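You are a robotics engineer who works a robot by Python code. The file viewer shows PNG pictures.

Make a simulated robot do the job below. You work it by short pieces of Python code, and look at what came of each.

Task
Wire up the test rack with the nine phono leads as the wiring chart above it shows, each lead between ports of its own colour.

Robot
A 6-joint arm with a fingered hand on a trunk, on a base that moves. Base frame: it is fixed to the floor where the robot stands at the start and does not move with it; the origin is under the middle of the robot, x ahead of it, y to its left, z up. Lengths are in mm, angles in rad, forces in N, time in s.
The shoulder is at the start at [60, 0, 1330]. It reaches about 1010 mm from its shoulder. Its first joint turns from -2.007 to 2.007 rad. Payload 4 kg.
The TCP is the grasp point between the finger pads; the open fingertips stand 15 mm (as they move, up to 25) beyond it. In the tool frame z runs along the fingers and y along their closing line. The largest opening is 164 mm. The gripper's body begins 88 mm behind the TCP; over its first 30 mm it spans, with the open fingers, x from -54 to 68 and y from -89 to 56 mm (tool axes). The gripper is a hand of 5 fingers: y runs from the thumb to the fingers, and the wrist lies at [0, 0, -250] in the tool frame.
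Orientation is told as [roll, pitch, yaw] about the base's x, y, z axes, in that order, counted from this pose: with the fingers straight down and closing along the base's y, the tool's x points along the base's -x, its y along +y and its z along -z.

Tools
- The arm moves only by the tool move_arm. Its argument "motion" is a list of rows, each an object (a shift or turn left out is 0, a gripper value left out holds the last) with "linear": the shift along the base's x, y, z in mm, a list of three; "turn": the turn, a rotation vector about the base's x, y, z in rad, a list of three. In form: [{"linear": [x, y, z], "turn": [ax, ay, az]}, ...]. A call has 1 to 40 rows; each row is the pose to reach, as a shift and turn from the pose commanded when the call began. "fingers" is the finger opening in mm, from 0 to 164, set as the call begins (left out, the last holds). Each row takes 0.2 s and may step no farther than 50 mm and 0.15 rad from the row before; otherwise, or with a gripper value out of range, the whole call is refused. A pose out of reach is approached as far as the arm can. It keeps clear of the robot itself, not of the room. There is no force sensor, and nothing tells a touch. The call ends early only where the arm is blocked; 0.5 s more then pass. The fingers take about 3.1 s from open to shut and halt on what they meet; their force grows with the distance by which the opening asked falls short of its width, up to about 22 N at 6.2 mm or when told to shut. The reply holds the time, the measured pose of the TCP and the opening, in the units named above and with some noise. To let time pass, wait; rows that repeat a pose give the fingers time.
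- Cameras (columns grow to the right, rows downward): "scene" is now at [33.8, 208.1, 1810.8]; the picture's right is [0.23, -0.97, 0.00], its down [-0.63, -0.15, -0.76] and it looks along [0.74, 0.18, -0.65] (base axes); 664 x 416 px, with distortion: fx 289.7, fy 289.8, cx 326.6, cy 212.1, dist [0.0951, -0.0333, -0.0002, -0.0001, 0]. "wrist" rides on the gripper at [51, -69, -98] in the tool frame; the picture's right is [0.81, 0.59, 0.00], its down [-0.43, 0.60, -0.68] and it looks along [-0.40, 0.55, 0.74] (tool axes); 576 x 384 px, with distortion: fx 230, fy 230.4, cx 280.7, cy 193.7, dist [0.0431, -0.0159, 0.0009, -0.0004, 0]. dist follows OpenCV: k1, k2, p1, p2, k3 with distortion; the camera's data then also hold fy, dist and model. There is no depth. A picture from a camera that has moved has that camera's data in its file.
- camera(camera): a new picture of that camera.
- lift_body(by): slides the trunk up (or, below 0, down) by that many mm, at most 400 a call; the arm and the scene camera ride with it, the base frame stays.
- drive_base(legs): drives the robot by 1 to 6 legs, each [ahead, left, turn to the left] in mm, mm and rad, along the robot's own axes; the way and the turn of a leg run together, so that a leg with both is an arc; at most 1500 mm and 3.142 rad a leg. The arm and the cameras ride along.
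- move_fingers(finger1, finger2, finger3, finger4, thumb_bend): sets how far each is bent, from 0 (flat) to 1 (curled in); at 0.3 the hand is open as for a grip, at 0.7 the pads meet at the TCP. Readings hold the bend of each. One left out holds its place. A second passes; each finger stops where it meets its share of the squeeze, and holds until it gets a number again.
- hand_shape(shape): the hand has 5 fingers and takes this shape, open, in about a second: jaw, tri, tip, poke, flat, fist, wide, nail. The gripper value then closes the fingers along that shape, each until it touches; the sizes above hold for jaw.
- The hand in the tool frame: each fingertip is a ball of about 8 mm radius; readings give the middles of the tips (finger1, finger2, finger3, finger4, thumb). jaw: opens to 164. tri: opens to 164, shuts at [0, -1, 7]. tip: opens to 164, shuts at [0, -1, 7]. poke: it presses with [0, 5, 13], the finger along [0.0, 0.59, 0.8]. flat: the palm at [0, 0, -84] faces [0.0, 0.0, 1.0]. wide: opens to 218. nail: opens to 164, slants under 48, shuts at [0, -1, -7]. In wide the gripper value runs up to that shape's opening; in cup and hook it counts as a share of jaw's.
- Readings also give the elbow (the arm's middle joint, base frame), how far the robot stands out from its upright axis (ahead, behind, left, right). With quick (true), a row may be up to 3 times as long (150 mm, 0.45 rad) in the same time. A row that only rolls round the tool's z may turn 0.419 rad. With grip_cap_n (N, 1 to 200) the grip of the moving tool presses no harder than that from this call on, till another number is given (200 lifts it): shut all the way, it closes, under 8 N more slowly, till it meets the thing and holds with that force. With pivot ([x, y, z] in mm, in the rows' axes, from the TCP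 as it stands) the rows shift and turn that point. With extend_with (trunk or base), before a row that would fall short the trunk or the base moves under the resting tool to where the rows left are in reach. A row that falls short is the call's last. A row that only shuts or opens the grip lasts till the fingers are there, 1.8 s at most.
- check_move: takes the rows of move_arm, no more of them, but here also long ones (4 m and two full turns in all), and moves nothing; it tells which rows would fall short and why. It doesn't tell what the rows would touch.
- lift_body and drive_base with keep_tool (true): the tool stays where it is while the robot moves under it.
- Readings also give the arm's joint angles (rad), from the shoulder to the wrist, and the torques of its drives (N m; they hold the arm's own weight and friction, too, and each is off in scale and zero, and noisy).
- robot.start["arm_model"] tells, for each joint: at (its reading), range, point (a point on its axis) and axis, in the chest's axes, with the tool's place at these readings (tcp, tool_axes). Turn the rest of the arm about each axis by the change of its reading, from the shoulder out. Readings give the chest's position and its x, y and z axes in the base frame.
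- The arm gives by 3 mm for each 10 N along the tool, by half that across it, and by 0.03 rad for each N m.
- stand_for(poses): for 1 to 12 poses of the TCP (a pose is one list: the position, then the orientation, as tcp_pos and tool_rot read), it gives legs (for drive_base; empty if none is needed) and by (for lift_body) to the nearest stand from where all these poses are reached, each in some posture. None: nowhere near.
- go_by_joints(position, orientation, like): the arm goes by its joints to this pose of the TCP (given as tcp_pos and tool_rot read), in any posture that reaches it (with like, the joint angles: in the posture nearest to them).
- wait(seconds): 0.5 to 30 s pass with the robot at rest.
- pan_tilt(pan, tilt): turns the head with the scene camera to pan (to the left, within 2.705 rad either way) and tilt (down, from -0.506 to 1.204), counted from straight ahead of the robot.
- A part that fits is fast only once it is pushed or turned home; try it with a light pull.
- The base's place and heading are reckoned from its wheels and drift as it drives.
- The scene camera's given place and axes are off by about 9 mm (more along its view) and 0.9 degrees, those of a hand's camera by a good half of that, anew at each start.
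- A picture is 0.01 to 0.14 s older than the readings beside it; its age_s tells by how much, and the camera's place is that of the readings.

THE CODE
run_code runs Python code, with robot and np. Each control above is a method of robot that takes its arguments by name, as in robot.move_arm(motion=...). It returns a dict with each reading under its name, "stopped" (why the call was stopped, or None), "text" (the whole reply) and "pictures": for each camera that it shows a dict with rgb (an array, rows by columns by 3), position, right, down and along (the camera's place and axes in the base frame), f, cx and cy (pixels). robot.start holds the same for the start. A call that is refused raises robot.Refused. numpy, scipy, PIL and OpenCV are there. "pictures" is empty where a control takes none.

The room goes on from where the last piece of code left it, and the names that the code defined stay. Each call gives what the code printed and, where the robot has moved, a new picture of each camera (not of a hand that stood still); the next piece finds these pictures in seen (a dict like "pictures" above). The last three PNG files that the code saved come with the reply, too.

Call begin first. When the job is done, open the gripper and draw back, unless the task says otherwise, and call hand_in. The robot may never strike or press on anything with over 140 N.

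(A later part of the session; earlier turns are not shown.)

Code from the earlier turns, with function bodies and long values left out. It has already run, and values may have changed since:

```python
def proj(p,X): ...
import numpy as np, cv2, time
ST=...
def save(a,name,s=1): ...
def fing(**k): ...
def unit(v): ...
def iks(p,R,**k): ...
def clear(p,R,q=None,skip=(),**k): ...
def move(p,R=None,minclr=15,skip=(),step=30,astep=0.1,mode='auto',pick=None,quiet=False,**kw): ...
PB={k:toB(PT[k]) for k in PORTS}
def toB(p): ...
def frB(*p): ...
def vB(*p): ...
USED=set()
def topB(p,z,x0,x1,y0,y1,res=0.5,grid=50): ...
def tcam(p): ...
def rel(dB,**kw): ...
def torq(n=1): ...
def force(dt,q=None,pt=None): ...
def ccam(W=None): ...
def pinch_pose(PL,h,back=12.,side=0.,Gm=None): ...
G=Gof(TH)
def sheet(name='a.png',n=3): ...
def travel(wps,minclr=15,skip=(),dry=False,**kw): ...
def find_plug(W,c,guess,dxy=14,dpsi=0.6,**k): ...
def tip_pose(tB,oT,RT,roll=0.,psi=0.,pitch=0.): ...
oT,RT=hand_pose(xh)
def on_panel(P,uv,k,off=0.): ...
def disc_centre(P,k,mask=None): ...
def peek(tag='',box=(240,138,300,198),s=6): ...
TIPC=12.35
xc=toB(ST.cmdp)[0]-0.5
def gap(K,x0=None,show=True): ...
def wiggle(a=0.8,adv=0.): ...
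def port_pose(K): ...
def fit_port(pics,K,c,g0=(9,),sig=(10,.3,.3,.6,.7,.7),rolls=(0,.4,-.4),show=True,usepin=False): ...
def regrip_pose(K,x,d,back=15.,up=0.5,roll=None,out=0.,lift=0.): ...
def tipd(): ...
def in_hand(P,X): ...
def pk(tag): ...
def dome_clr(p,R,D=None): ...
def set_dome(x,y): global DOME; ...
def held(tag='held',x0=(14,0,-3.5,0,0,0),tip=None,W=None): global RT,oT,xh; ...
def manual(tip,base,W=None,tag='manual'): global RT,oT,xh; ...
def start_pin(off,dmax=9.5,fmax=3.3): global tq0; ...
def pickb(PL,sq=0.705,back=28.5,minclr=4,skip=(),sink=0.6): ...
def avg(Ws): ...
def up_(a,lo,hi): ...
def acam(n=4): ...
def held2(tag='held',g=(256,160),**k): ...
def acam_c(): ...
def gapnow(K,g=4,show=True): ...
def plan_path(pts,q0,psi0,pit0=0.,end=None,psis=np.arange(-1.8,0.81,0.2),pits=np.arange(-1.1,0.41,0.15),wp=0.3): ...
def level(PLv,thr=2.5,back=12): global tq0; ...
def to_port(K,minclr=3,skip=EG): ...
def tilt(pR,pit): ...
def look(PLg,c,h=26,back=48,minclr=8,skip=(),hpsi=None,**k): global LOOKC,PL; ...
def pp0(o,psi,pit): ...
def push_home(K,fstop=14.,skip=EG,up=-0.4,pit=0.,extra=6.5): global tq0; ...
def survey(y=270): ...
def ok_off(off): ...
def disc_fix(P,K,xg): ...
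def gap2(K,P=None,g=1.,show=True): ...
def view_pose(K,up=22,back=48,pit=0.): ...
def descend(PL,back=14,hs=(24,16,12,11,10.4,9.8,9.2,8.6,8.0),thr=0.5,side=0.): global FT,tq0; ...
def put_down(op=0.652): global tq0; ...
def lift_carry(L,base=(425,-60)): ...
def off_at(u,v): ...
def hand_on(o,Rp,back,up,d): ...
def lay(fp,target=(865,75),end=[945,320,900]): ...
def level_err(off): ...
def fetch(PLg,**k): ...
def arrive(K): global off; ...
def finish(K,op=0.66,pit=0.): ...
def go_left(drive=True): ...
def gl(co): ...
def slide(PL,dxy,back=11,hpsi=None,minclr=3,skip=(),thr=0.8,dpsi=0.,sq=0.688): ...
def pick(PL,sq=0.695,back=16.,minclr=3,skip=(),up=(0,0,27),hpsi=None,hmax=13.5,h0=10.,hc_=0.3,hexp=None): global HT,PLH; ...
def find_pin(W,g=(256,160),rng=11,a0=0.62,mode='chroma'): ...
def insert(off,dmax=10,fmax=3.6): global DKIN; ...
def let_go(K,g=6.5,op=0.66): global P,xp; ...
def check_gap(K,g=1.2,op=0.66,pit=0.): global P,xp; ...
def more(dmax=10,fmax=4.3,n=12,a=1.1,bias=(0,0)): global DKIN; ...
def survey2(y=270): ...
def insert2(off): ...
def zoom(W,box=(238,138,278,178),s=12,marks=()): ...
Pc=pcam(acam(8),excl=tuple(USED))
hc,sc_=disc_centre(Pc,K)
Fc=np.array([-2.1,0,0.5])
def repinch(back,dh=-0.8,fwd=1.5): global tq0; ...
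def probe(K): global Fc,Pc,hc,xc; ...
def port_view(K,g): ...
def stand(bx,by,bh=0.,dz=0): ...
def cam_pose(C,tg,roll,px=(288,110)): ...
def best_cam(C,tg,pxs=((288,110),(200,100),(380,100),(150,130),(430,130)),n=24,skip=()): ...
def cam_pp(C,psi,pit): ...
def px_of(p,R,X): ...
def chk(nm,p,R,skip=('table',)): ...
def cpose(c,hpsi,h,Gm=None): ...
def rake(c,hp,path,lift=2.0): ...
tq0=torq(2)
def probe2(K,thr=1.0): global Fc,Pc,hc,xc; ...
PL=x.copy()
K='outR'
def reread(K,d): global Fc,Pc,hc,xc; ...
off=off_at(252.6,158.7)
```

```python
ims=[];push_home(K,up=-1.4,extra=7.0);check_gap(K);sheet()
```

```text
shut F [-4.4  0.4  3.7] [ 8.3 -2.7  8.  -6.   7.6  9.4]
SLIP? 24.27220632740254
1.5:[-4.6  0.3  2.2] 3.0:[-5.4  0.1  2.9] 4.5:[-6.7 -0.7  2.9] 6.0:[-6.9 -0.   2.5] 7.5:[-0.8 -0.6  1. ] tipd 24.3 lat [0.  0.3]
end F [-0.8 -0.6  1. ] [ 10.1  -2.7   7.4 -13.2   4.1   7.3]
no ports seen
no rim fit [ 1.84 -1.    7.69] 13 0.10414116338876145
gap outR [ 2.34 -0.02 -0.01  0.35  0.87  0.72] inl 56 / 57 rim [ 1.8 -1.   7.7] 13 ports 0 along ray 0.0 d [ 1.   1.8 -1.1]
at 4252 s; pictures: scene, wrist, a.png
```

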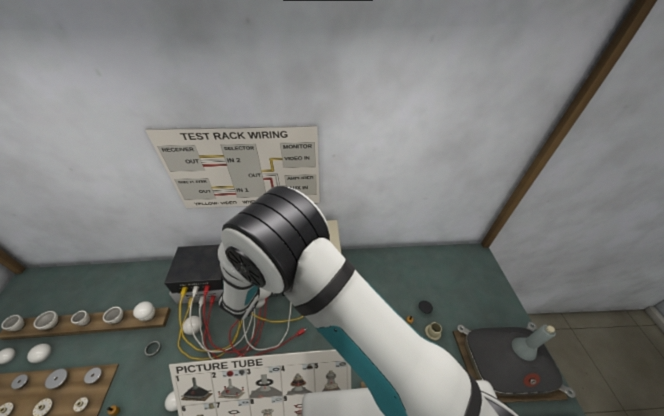

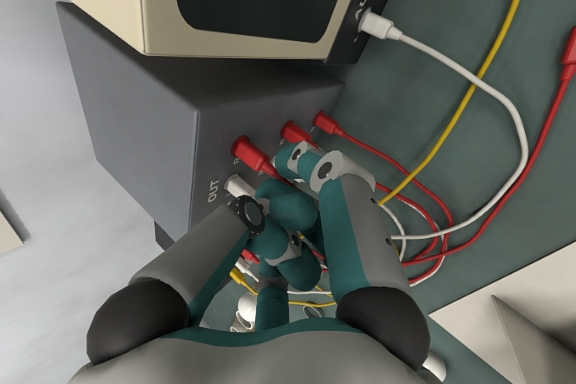

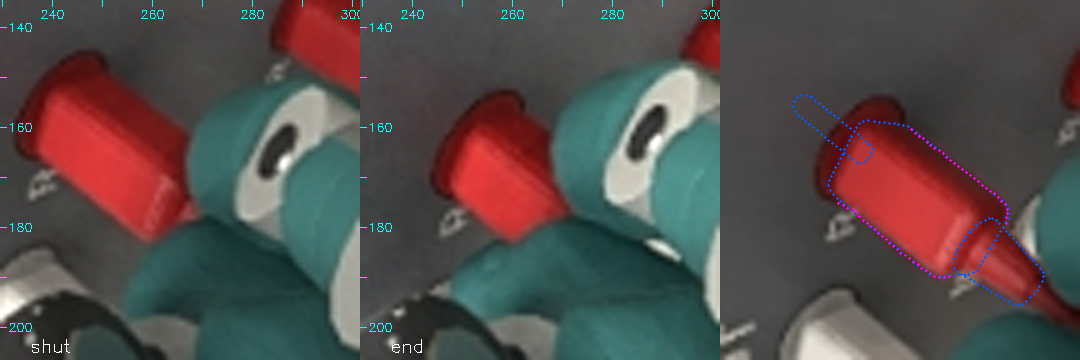

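```python
ims=[];print(ST.tips)
rel([0,0,45]);rel([-20,0,60]);fing(finger1=0.66,finger3=0.66)
for C,psi,pit in [((985,150,1060),0.0,-0.6),((985,130,1070),0.0,-0.6),((985,130,1070),0.3,-0.5),((985,120,1060),0.5,-0.4),((985,120,1060),0.6,-0.7),((985,150,1060),0.3,-0.8),((985,150,1050),0.8,-0.7)]:
    p,R=cam_pp(C,psi,pit);s=[q for q in iks(p,R)]
    print(C,psi,pit,px_of(p,R,PB['outR']).round(),px_of(p,R,PB['outY']).round(),toB(p).round(),[(q.round(2),clear(p,R,q)) for q in s])
```

```text
[[ 15.2  -5.1   6.7]
 [ -2.2  -1.8  -6.9]
 [ -9.7  12.6   6.3]
 [ 16.3   4.9 -26.8]
 [ -0.3  30.1 -45.3]]
(985, 150, 1060) 0.0 -0.6 [261.  85.] [238. 178.] [965. 242. 954.] [(array([-0.71,  0.97,  1.4 , -0.06,  0.72, -1.75]), (10.7, 'sel', 16))]
(985, 130, 1070) 0.0 -0.6 [255. 110.] [236. 187.] [965. 222. 964.] [(array([-0.69,  0.92,  1.47, -0.06,  0.7 , -1.77]), (12.4, 'sel', 16))]
(985, 130, 1070) 0.3 -0.5 [250. 101.] [208. 170.] [949. 216. 962.] [(array([-0.7 ,  0.84,  1.64, -0.13,  0.51, -1.99]), (28.9, 'sel', 16))]
(985, 120, 1060) 0.5 -0.4 [243. 107.] [189. 163.] [942. 202. 952.] [(array([-0.69,  0.8 ,  1.79, -0.17,  0.3 , -2.15]), (31.4, 'sel', 6))]
(985, 120, 1060) 0.6 -0.7 [154.  77.] [ 93. 147.] [908. 179. 956.] [(array([-0.67,  0.83,  1.67,  0.01,  0.67, -2.43]), (47.0, 'mon', 4))]
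(985, 150, 1060) 0.3 -0.8 [183.  53.] [147. 154.] [919. 226. 960.] [(array([-0.7 ,  0.96,  1.42,  0.07,  0.89, -2.15]), (38.3, 'sel', 6))]
(985, 150, 1050) 0.8 -0.7 [168.  19.] [64. 94.] [898. 193. 946.] [(array([-0.71,  0.86,  1.66, -0.  ,  0.66, -2.59]), (39.6, 'mon', 4))]
at 4255 s; pictures: scene, wrist
```

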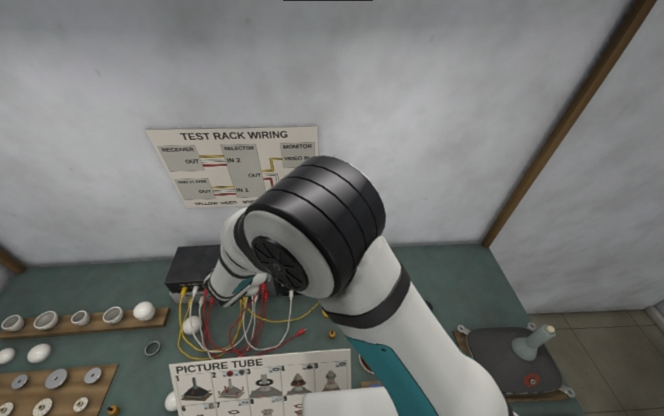

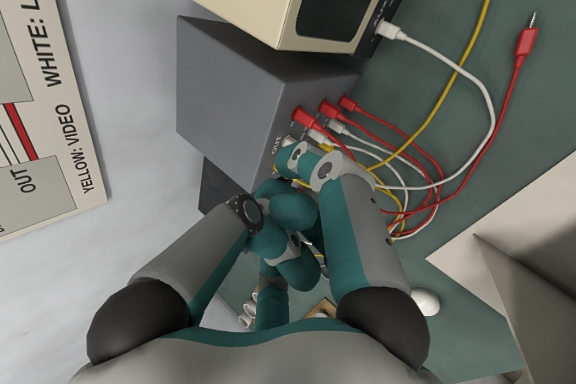

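```python
p,R=cam_pp((984,150,1066),0.3,-0.55)
move(p+vB(-15,0,30),R,minclr=15);move(p,R,minclr=12,step=10)
Z=[]
for dx in (0,3):
    rel([dx,0,0]);W=acam(8);Wc=ccam(W);uv=proj(Wc,frB(PB['outR']))[0];u,v=uv.astype(int);print(uv);Z.append(zoom(W,(u-40,v-26,u+50,v+110),7))
save(np.hstack(Z),'z.png')
```

```text
move [927.9 234.  988.9] {'err': 0.0, 'step': 0.3, 'clr': (55.2, 'sel', 15), 'q': array([-0.744,  0.802,  1.627, -0.084,  0.61 , -1.99 ])}
move [942.9 234.  958.9] {'err': 0.0, 'step': 0.02, 'clr': (32.3, 'sel', 6), 'q': array([-0.727,  0.884,  1.567, -0.084,  0.588, -2.007])}
[251.576  70.203]
[255.927  73.654]
at 4260 s; pictures: scene, wrist, z.png
```

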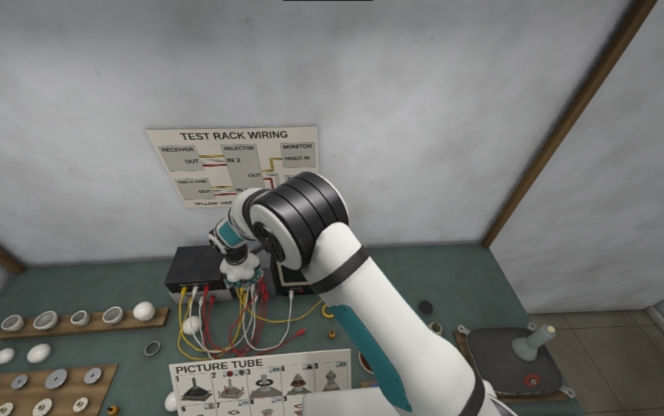

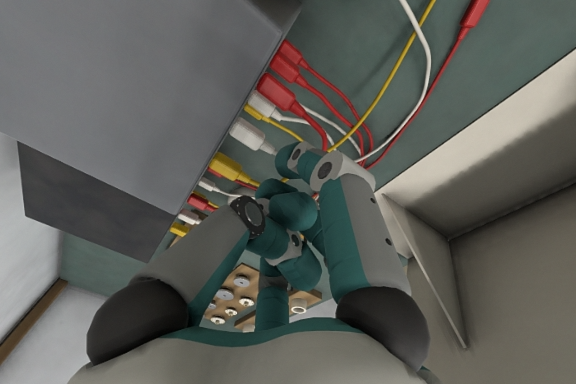

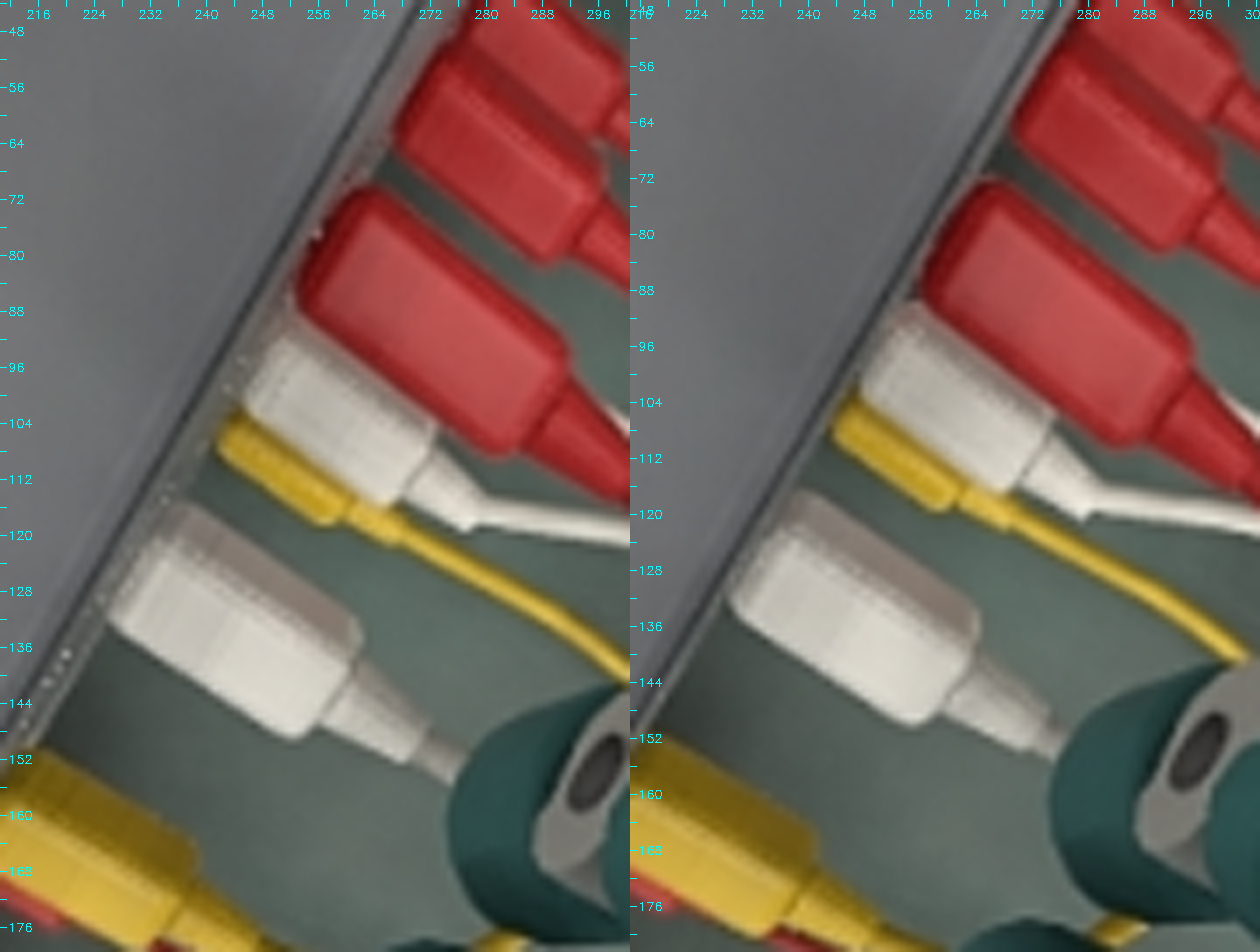

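```python
rel([1.5,0,0]);W=acam(10);save(zoom(W,(205,30,305,190),7),'z.png')
```

```text
at 4260 s; pictures: scene, wrist, z.png
```

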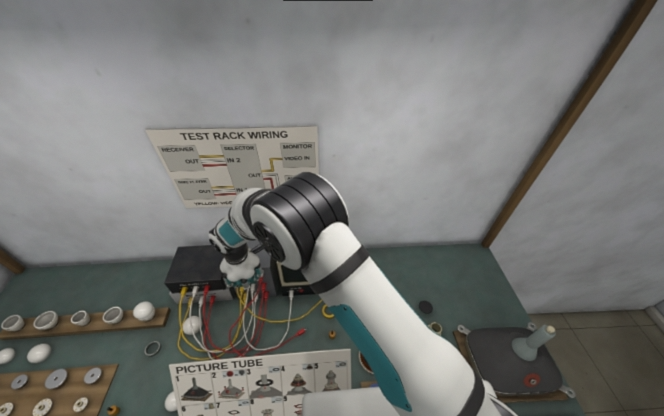

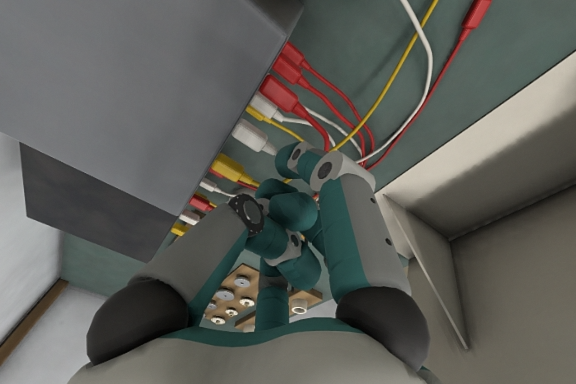

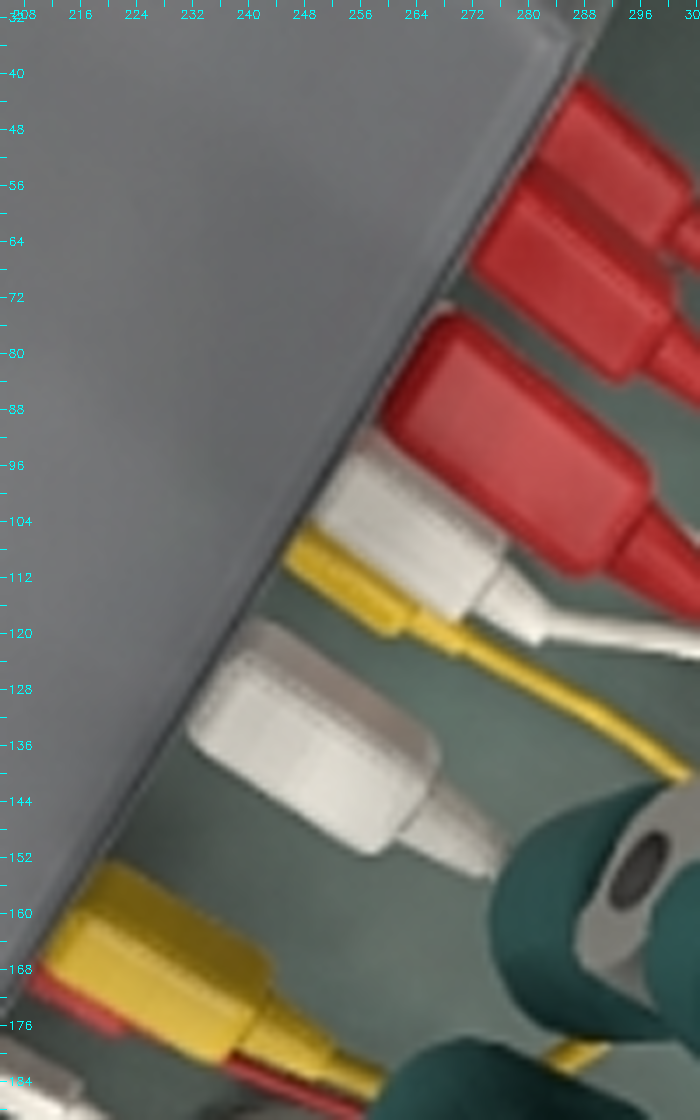

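```python
Wc=ccam(W)
# rectified view on the plane through the plugs' tops, for each row
rows=[]
for nm,z_ in (('out',918.7+6),('in2',858.6+6)):
    rows.append(topB(Wc,z_,945,1000,180,290,0.1,5))
save(rows[0],'z.png')
```

```text
at 4260 s; pictures: z.png
```

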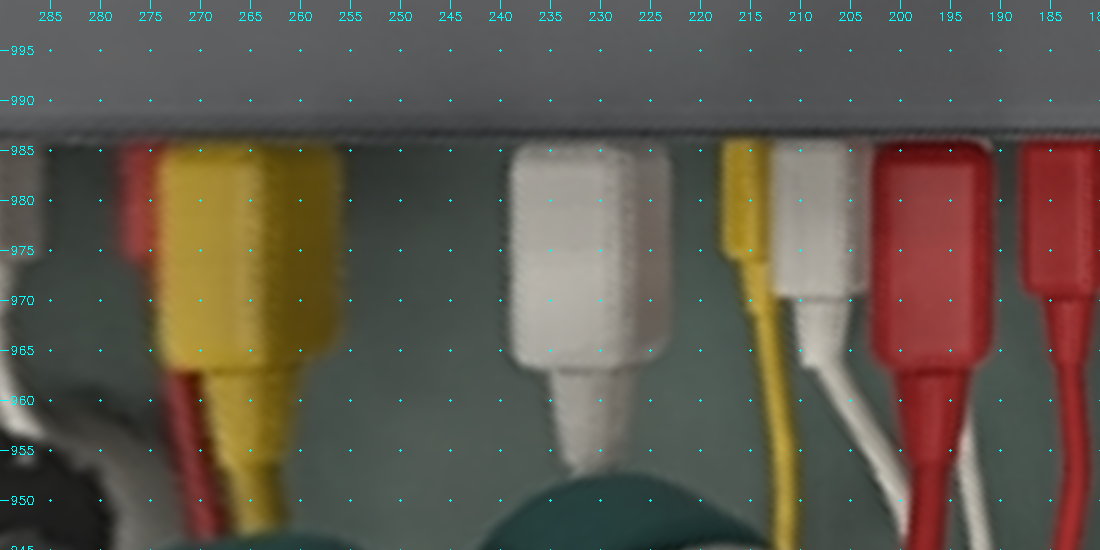

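```python
USED.add('outR');ims=[];rel([-25,0,50]);W1=survey2(150)
x,inf,data=find_plug(W1,'R',[858,45,-1.1],usepin=False,dxy=20);print(x,inf);PLr=x.copy()
for h_,bk,ps in [(10,16,x[2]),(28,16,x[2]),(30,50,x[2]),(30,50,-1.45)]:
    chk('%d %d %.2f'%(h_,bk,ps),*pinch_pose([x[0],x[1],ps],h_,bk))
```

```text
[856.283  63.911  -1.113] {'n': 28, 'inl': 21, 'med': 0.37, 'pin': 0, 'po': np.float64(0.0), 's': 0.67}
10 16 -1.11 [(array([-0.9 ,  1.3 ,  1.59, -0.88,  0.8 ,  0.32]), (13.1, 'sign', 'arm')), (array([-0.9 ,  1.3 ,  1.59,  2.26, -0.8 , -2.82]), (13.1, 'sign', 'arm'))]
28 16 -1.11 [(array([-0.9 ,  1.25,  1.63, -0.88,  0.8 ,  0.31]), (16.8, 'sign', 'arm')), (array([-0.9 ,  1.25,  1.63,  2.27, -0.8 , -2.83]), (16.8, 'sign', 'arm'))]
30 50 -1.11 [(array([-0.96,  1.26,  1.58, -0.8 ,  0.84,  0.28]), (1.9, 'sign', 'arm')), (array([-0.96,  1.26,  1.58,  2.34, -0.84, -2.86]), (1.9, 'sign', 'arm'))]
30 50 -1.45 [(array([-0.88,  1.33,  1.37, -0.55,  1.01,  0.27]), (37.4, 'sign', 4)), (array([-0.88,  1.33,  1.37,  2.6 , -1.01, -2.88]), (37.4, 'sign', 4))]
at 4266 s; pictures: scene, wrist, b.png
```

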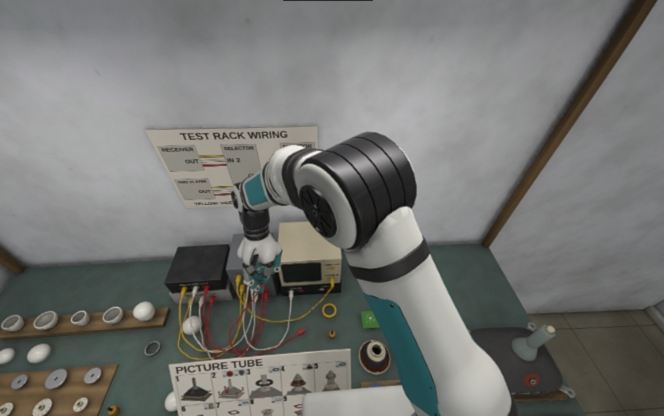

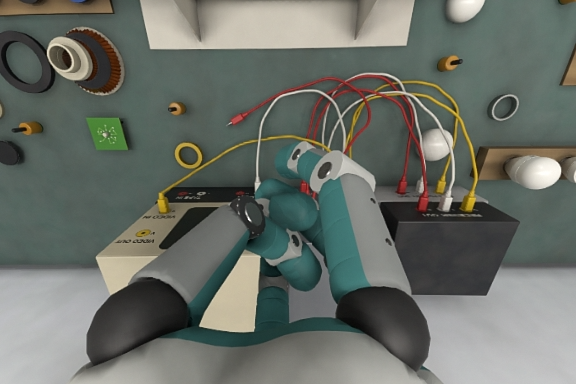

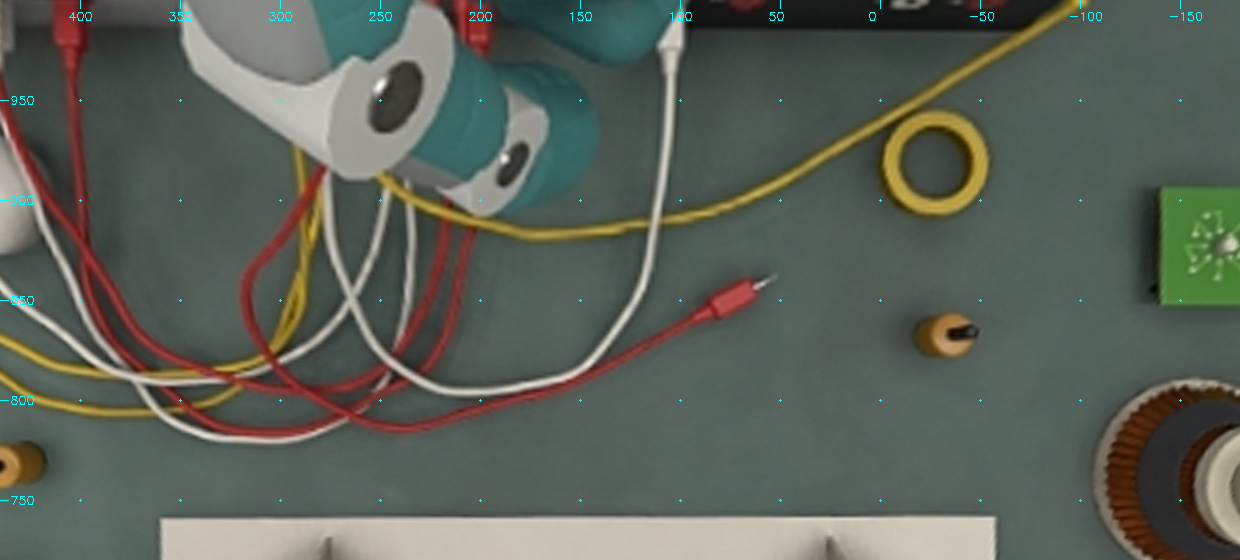

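```python
ims=[];COL='R';K='auxR';GM=None
fing(finger1=0.648,finger3=0.648)
move(*pinch_pose([856,64,-1.45],130,48),minclr=10)
x,inf=look(PLr,'R',h=34,back=50,hpsi=-1.38,dxy=8,dpsi=0.3);assert inf['inl']>50
pick(PL,back=15.0,hexp=10.8,minclr=8,hpsi=PL[2]-0.06);inf=held2(g=(252,157));print(G.T@RT[:,0]);sheet(n=3)
```

```text
move [850.2 112.1 897.9] {'err': 0.0, 'step': 0.08, 'clr': (37.3, 'sign', 4), 'q': array([-0.883,  1.081,  1.565, -0.529,  1.058,  0.228])}
plug [854.07  64.89  -1.06] {'n': 72, 'inl': 56, 'med': 0.3, 'pin': 0, 'po': np.float64(0.0), 's': 0.57}
touch at 10.4 [0.  0.  0.8]
down F [ 0.2 -0.   0.6] [ 19.5  -6.7   5.5 -13.2  16.1   5.6]
before shut [ 0.  -0.1  0.1]
shut F [-0.1  1.1  1.8] [10.8 -3.7  7.4 -7.8  9.4  9.1]
up F [-0.2  0.1  0.2] [10.8 -3.7  7.4 -7.8  9.4  9.1]
tipd 22.8
pin [248.2 154.3] {'s': 0.122, 'amp': 0.144, 'rms': 0.87, 'ang': 0.65}
held [16.53 -0.13 -4.    0.05 -0.05 -0.12] [17.08 -0.1  -4.57  0.04 -0.01 -0.25] {'n': 24, 'inl': 24, 'med': 0.22, 'pin': 0, 'po': np.float64(0.0)} tip px [249.6 155.3]
[0.999 0.001 0.04 ]
at 4290 s; pictures: scene, wrist, a.png
```

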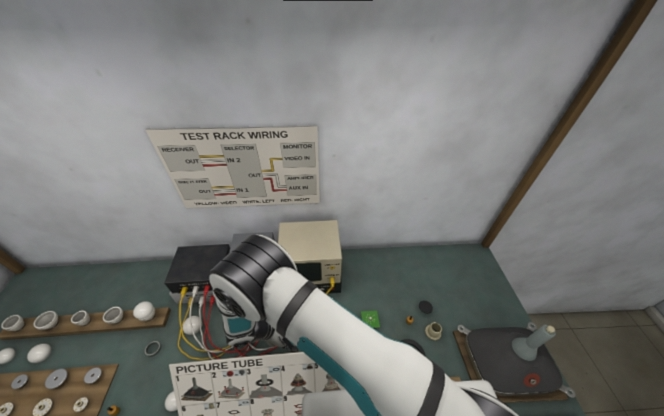

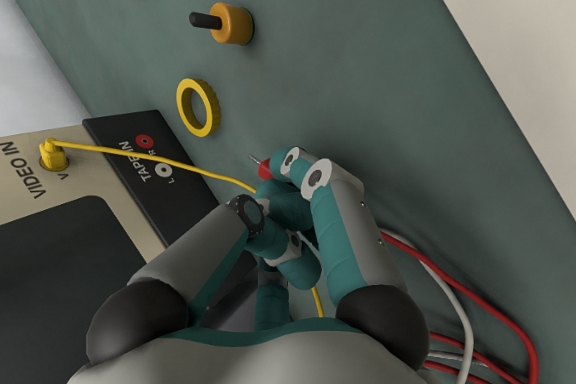

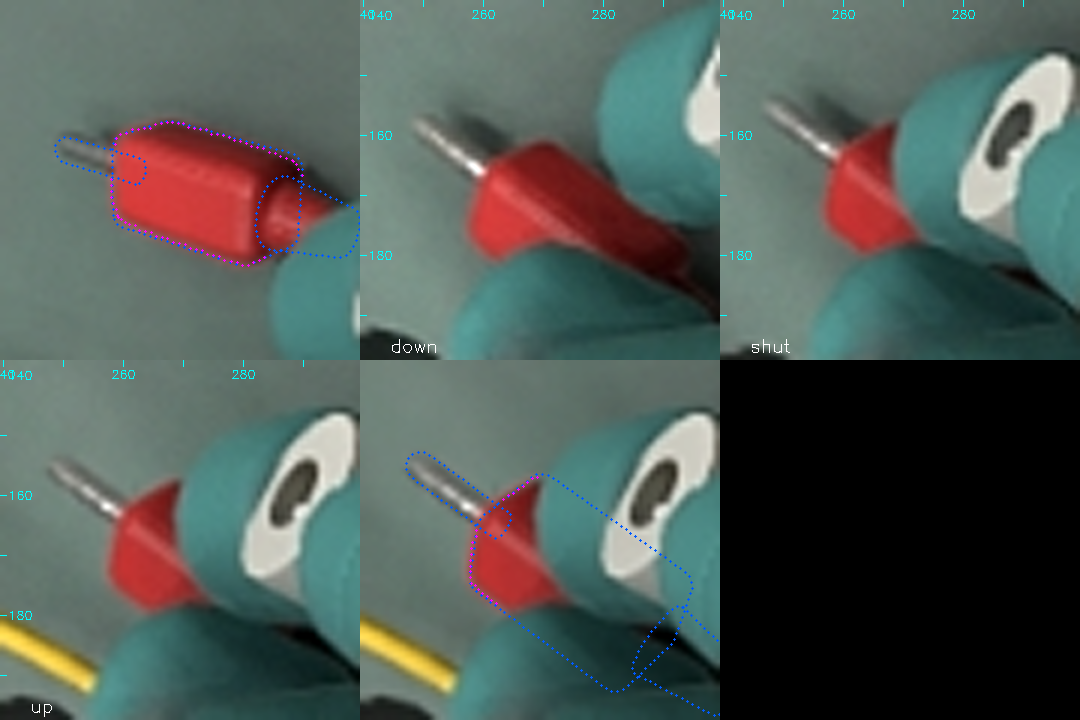

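```python
ims=[]
travel([pinch_pose([858,44,-1.35],24,17)],minclr=8,skip=('table',),vmax=8);put_down();rel([0,0,8])
x,inf=look([858,44,-1.35],'R',h=28,back=48,dxy=8,dpsi=0.3);assert inf['inl']>50
pick(PL,back=14.5,hexp=10.6,minclr=8,hc_=0.0);inf=held2(g=(252,157));print(G.T@RT[:,0]);sheet(n=3)
```

```text
6 rows {'err': 0.0, 'step': 0.04, 'clr': (17.6, 'sign', 3), 'q': array([-0.833,  1.284,  1.553, -0.711,  0.869,  0.305])}
put down at 11.0 [0.1 0.1 1.7]
plug [861.84  40.15  -1.06] {'n': 72, 'inl': 60, 'med': 0.31, 'pin': 0, 'po': np.float64(0.0), 's': 0.67}
touch at 9.8 [ 0.1 -0.2  1.3]
down F [ 0.3 -0.1  1.7] [ 17.2  -4.5   7.1 -11.1  16.4   5.7]
before shut [-0.   0.2  0.3]
shut F [-0.9  1.3  3.3] [11.1 -4.1  8.4 -7.9 10.2  9.6]
up F [ 0.  -0.1  0.1] [12.  -3.8  9.3 -5.8 10.   8.2]
tipd 22.5
pin [252.8 155.2] {'s': 0.112, 'amp': 0.113, 'rms': 0.77, 'ang': 0.64}
held [14.79 -0.12 -4.11  0.02 -0.01 -0.12] [14.49 -0.07 -4.29  0.04 -0.02 -0.16] {'n': 17, 'inl': 16, 'med': 0.17, 'pin': 0, 'po': np.float64(0.0)} tip px [254.2 156.2]
[ 0.999 -0.015  0.043]
at 4323 s; pictures: scene, wrist, a.png
```

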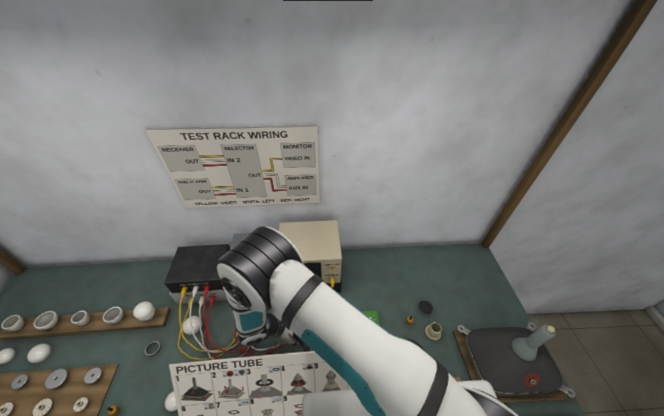

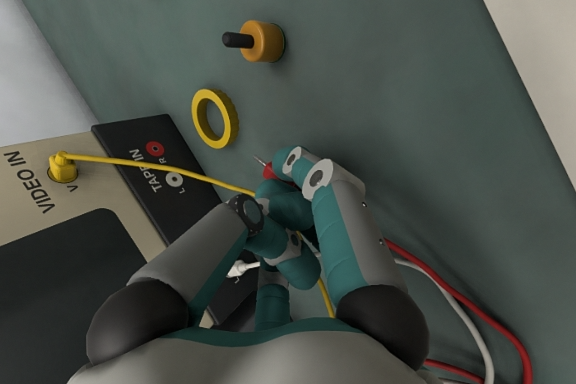

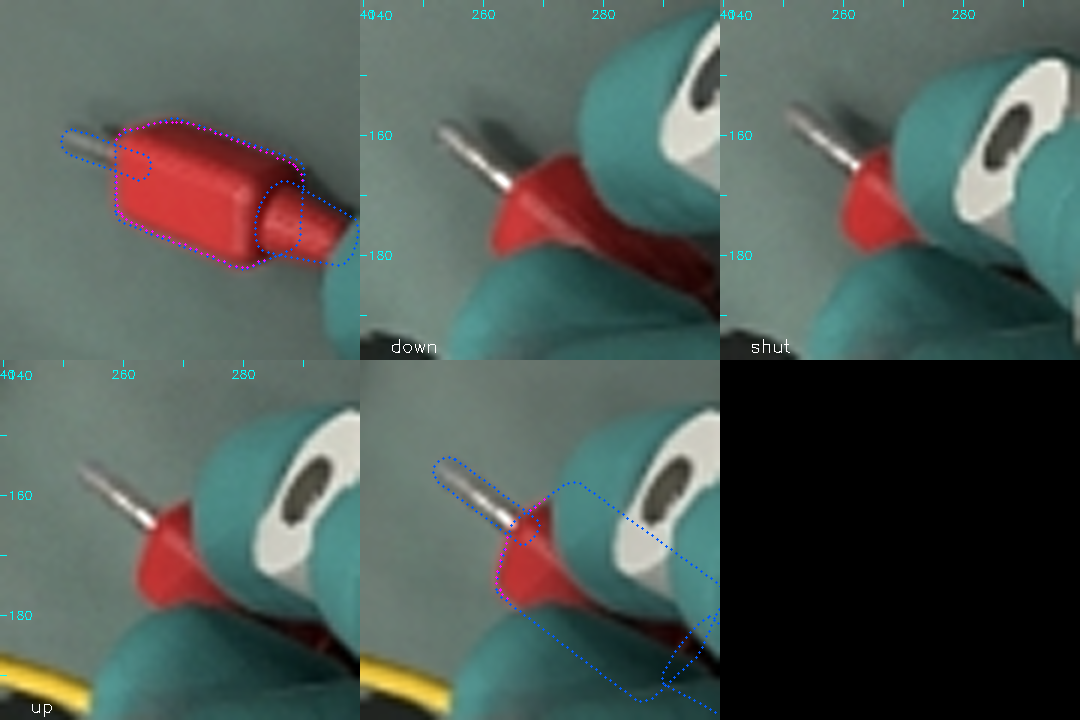

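```python
ims=[]
L=[tip_pose([868,35,870],oT,RT,psi=-1.15),tip_pose([930,55,885],oT,RT,psi=-0.7),tip_pose([965,70,860],oT,RT,psi=-0.15),tip_pose([972,73,808],oT,RT)]
travel(L[:1],minclr=8,vmax=12,skip=('table',));peek('up')
travel(L[1:],minclr=4,vmax=12);print(tipd(),ST.q);peek('there');sheet()
```

```text
12 rows {'err': 0.0, 'step': 0.03, 'clr': (15.5, 'sign', 3), 'q': array([-0.849,  0.993,  1.83 , -0.831,  0.797,  0.219])}
up F [-1.5  0.2  1.1] [12.  -3.8  9.3 -5.8 10.   8.2]
24 rows {'err': 0.1, 'step': 0.12, 'clr': (32.0, 'sign', 3), 'q': array([-0.646,  1.095,  1.982, -2.442,  0.57 ,  0.56 ])}
21.88469785032455 [-0.642  1.093  1.979 -2.436  0.565  0.557]
there F [-0.3  1.1  0.6] [12.  -2.7  9.1 -5.8 10.   8.2]
at 4331 s; pictures: scene, wrist, a.png
```

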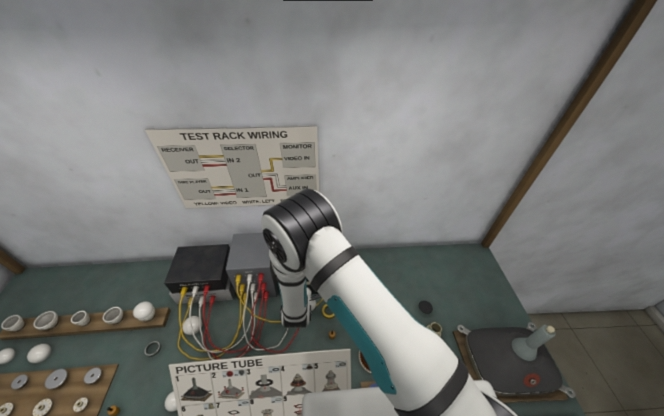

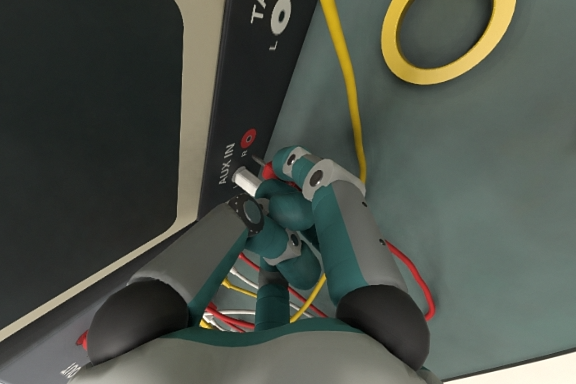

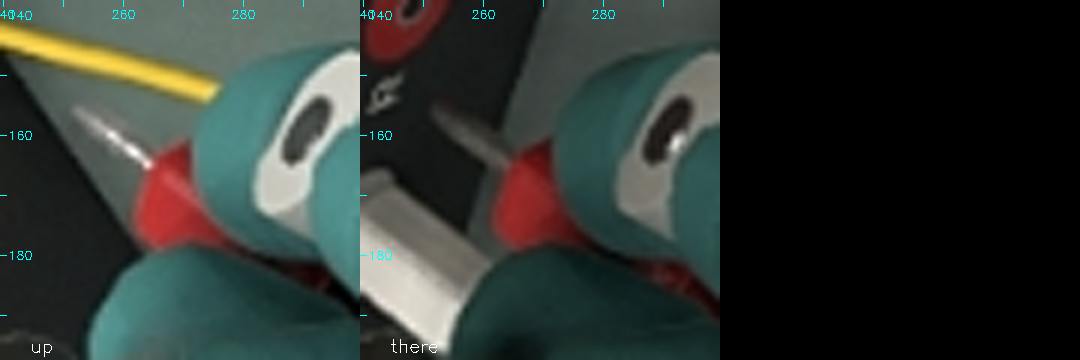

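```python
ims=[];W=acam(4);manual((251.8,155.2),(264.3,164.2),W);print(G.T@RT[:,0])
to_port(K)
try: off=probe2(K,0.8);print(level_err(off),Pc['d'])
except TypeError: off=reread(K,[0,1.5,0])
```

```text
manual [15.52 -0.13 -4.1   0.05 -0.02 -0.13] [15.1  -0.06 -4.04  0.06 -0.04 -0.23] {'n': 17, 'inl': 17, 'med': 0.23, 'pin': 0, 'po': np.float64(0.0)} tip px [253.2 156.2]
[ 0.997 -0.022  0.068]
pnp ['auxR', 'tapW'] [ 2.5 -0.6 -0.  -0.6 -0.1  0.8] res 0.03
contact after 5.0 [-0.99 -0.25 -0.08]
F [-1.52 -0.2   0.72] disc [0.  0.1 0.1] 0.87 tip px [254.3 157. ] offset [-1.6  1.9  5.6] model [-1.3  1.   6.8]
[-0.383  0.312] [ 2.292 -0.067 -0.174]
at 4344 s; pictures: scene, wrist, z.png
```

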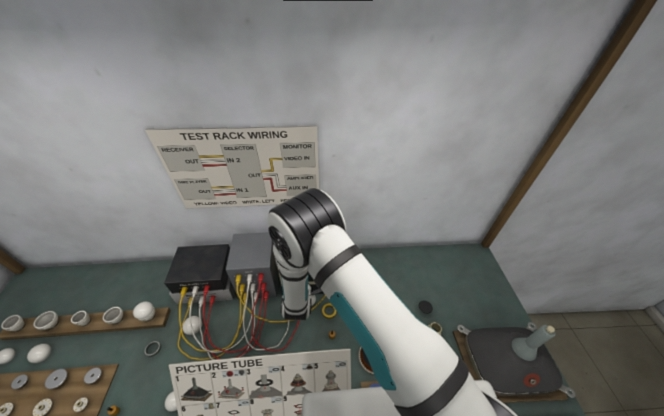

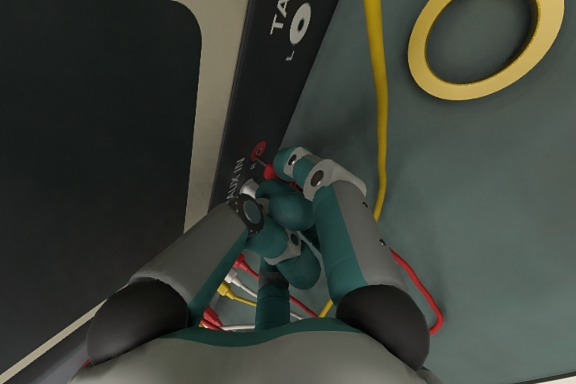

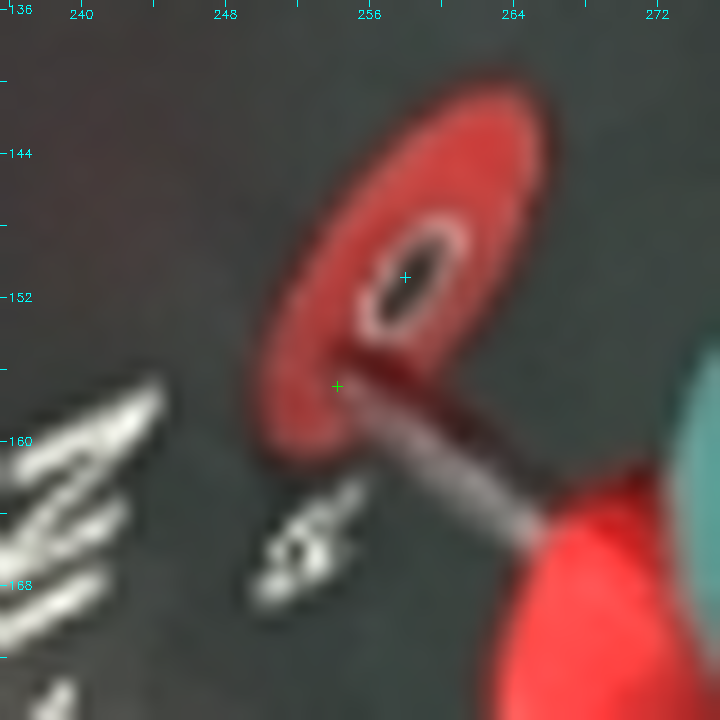

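```python
ims=[];off=off_at(254.8,156.7);insert2(off)
```

```text
offset [-1.6  1.9  5. ]
2.4 F [-0.6  0.2  0.5] [13.4 -3.4  9.2 -6.4 10.5  8.6]
4.9 F [-0.9 -0.   0.2] [13.4 -3.4  9.2 -6.4 10.5  8.6]
6.9 F [-2.3  0.3  0.5] [13.7 -1.9  9.5 -6.4 10.5  8.6]
8.9 F [-2.6  0.6  1.2] [13.1 -2.8  9.2 -6.4 10.5  8.6]
-0.0:[-0.2 -0.   0.3] 1.2:[-0.4  0.1  0.2] 2.4:[-0.8  0.1  1.1] 3.4:[-0.9  0.1  0.7] 4.4:[-2.   0.2  1.4] 4.9:[-0.9 -0.   0.2] 5.9:[-2.1 -0.   0.8] 6.4:[-3.1 -0.   1.5] 6.9:[-2.3  0.3  0.5] 7.4:[-2.  -0.2  0.1] 8.4:[-2.   0.4  0.4] 8.9:[-2.6  0.6  1.2] 9.4:[-2.   0.2 -0.6] 9.9:[-1.9 -0.2  0.4] 10.9:[-2.2  0.2  0.4]
10.9 F [-2.2  0.2  0.4] [13.7 -2.5  8.4 -5.9 11.2  7.6]
d kin [ 2.8 -0.1 -2. ]
at 4382 s; pictures: scene, wrist, a.png
```

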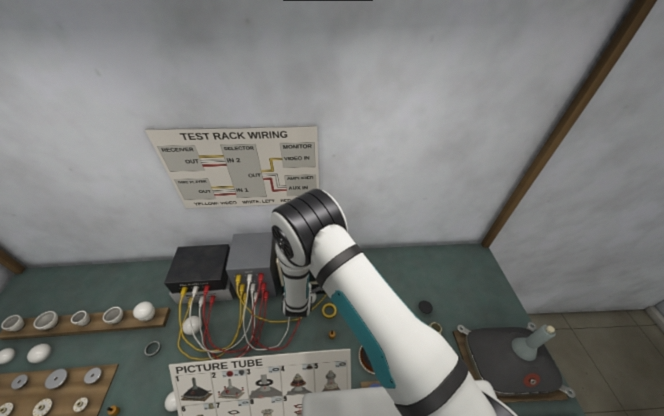

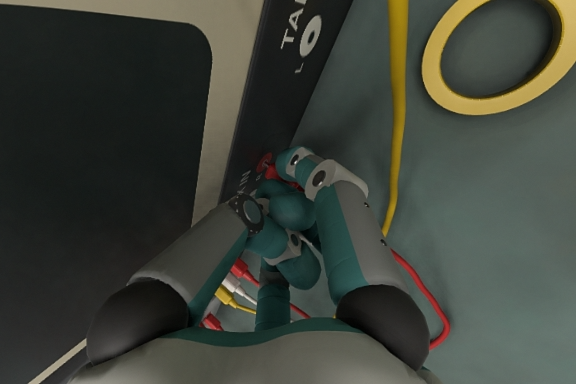

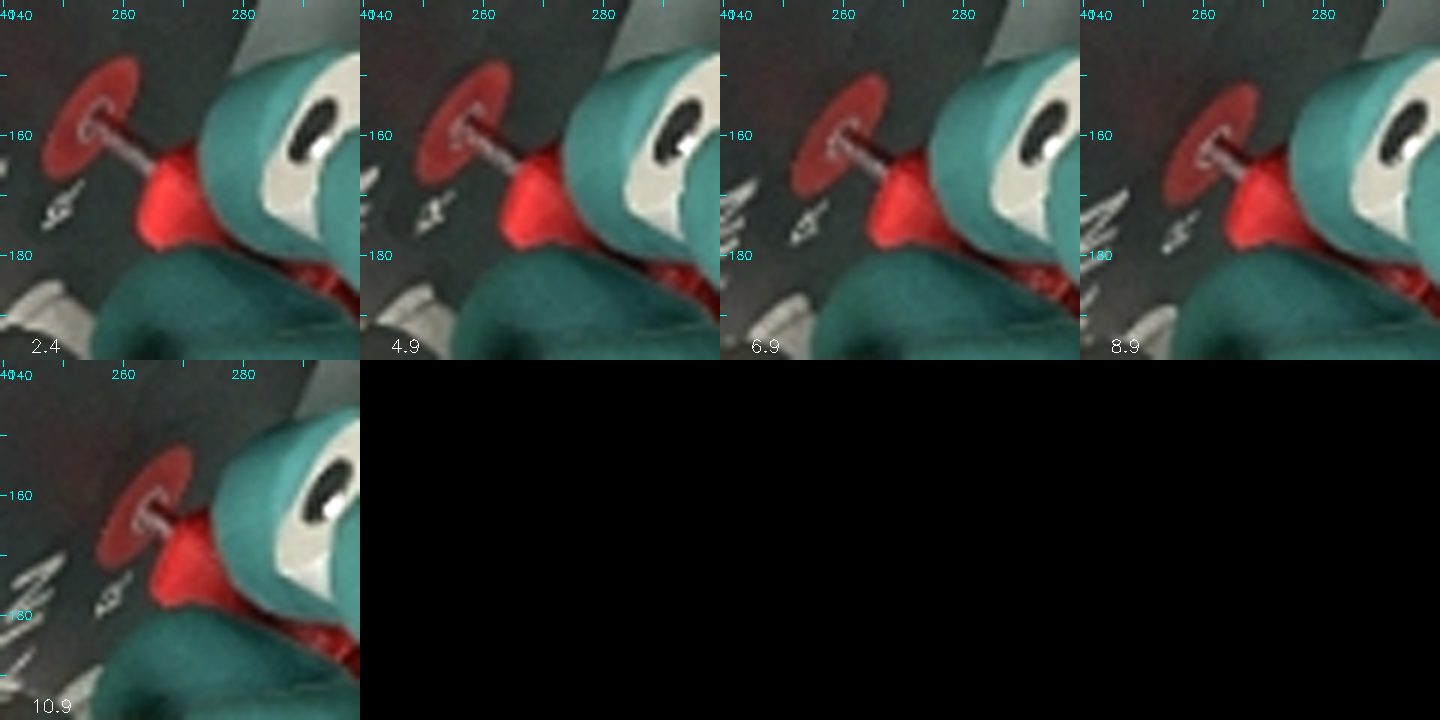

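```python
ims=[];DKIN[0]=2.2;finish(K)
```

```text
open F [-0.2 -0.1  0.3] [15.4 -5.3  7.1 -9.8 13.5  6. ]
pnp ['tapW'] [ 1.8 -2.1  1.  -0.3 -0.2  0.1] res 0.01
gap auxR [ 6.2  -0.01 -0.01 -0.01  0.21  0.39] inl 55 / 69 rim [ 1.1 -0.   8.6] 64 ports 1 along ray 3.5 d [ 3.6 -1.3 -1.3]
shut F [-3.1  0.1  1.3] [ 8.8 -2.9  7.5 -6.2  7.6  8.1]
1.5:[-3.8  0.7  1. ] 3.0:[-2.3  0.6 -0.3] 4.5:[-6.   0.5  0.9] 6.0:[-6.5  0.4  0.4] 7.5:[-6.4  0.6  0.1] 9.0:[-7.2 -0.5  0.9] 10.0:[-6.3  0.6  0.2] 11.5:[-7.2  1.3  0. ] 12.5:[-8.6  2.3  1.9] 13.5:[-8.9  1.6  1.7] tipd 19.3 lat [ 1.  -1.2]
end F [-8.9  1.6  1.7] [11.8 -2.1  7.2 -4.5  8.3  7.7]
pnp ['tapW'] [ 1.7 -1.9  0.9 -0.3 -0.2  0.1] res 0.01
gap auxR [ 0.85 -0.01 -0.01 -0.07  0.25  0.41] inl 38 / 53 rim [1.1 0.1 8.6] 46 ports 1 along ray 3.4 d [ 3.4 -1.3 -1.5]
['auxR', 'auxW', 'disR', 'disW', 'disY', 'in1R', 'in1W', 'in1Y', 'in2R', 'in2W', 'in2Y', 'outR', 'outW', 'outY', 'recR', 'recW', 'recY', 'vidY']
at 4422 s; pictures: scene, wrist, a.png
```

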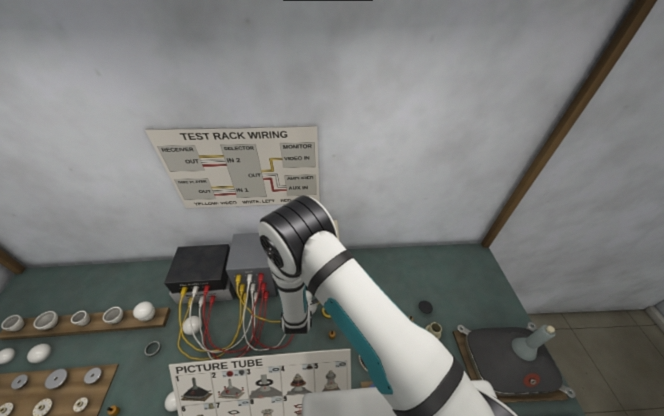

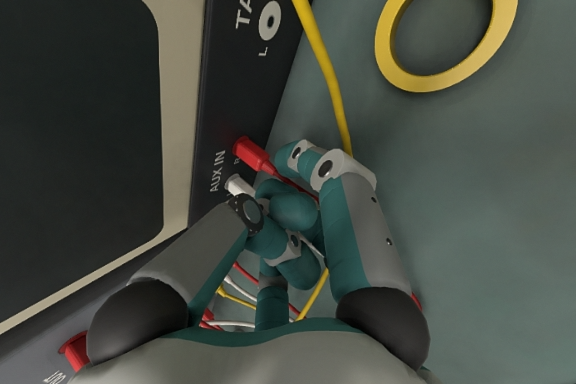

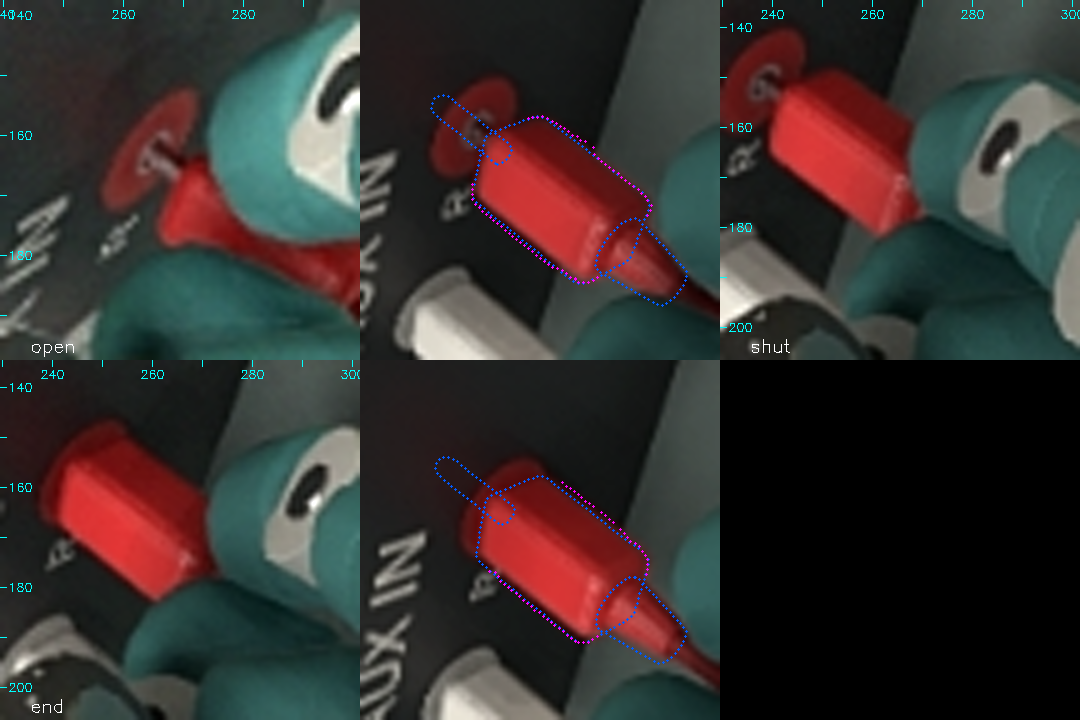

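```python
ims=[];push_home(K,extra=8.0,up=-0.8);check_gap(K);sheet()
```

```text
shut F [-3.6  1.3  3.3] [ 9.  -3.2  8.1 -5.4  8.5  7.7]
1.5:[-5.   1.6  2.9] 3.0:[-6.1  1.8  3.4] 4.5:[-6.6 -0.4  0.4] 6.0:[-8.4  0.5  2.1] 7.0:[-7.8  0.7  3.6] 8.0:[-10.9   1.1   1.8] 9.0:[-14.3   1.7   3.7] tipd 19.5 lat [1.1 0.3]
end F [-14.3   1.7   3.7] [ 7.7 -3.3  8.3 -7.4  9.1  8.3]
pnp ['tapW'] [ 1.2 -1.6  0.6 -0.2 -0.1  0. ] res 0.01
gap auxR [ 0.92 -0.01 -0.01 -0.08  0.35  0.52] inl 38 / 55 rim [1.  0.1 8.5] 46 ports 1 along ray 3.3 d [ 2.9 -1.  -1.7]
at 4450 s; pictures: scene, wrist, a.png
```

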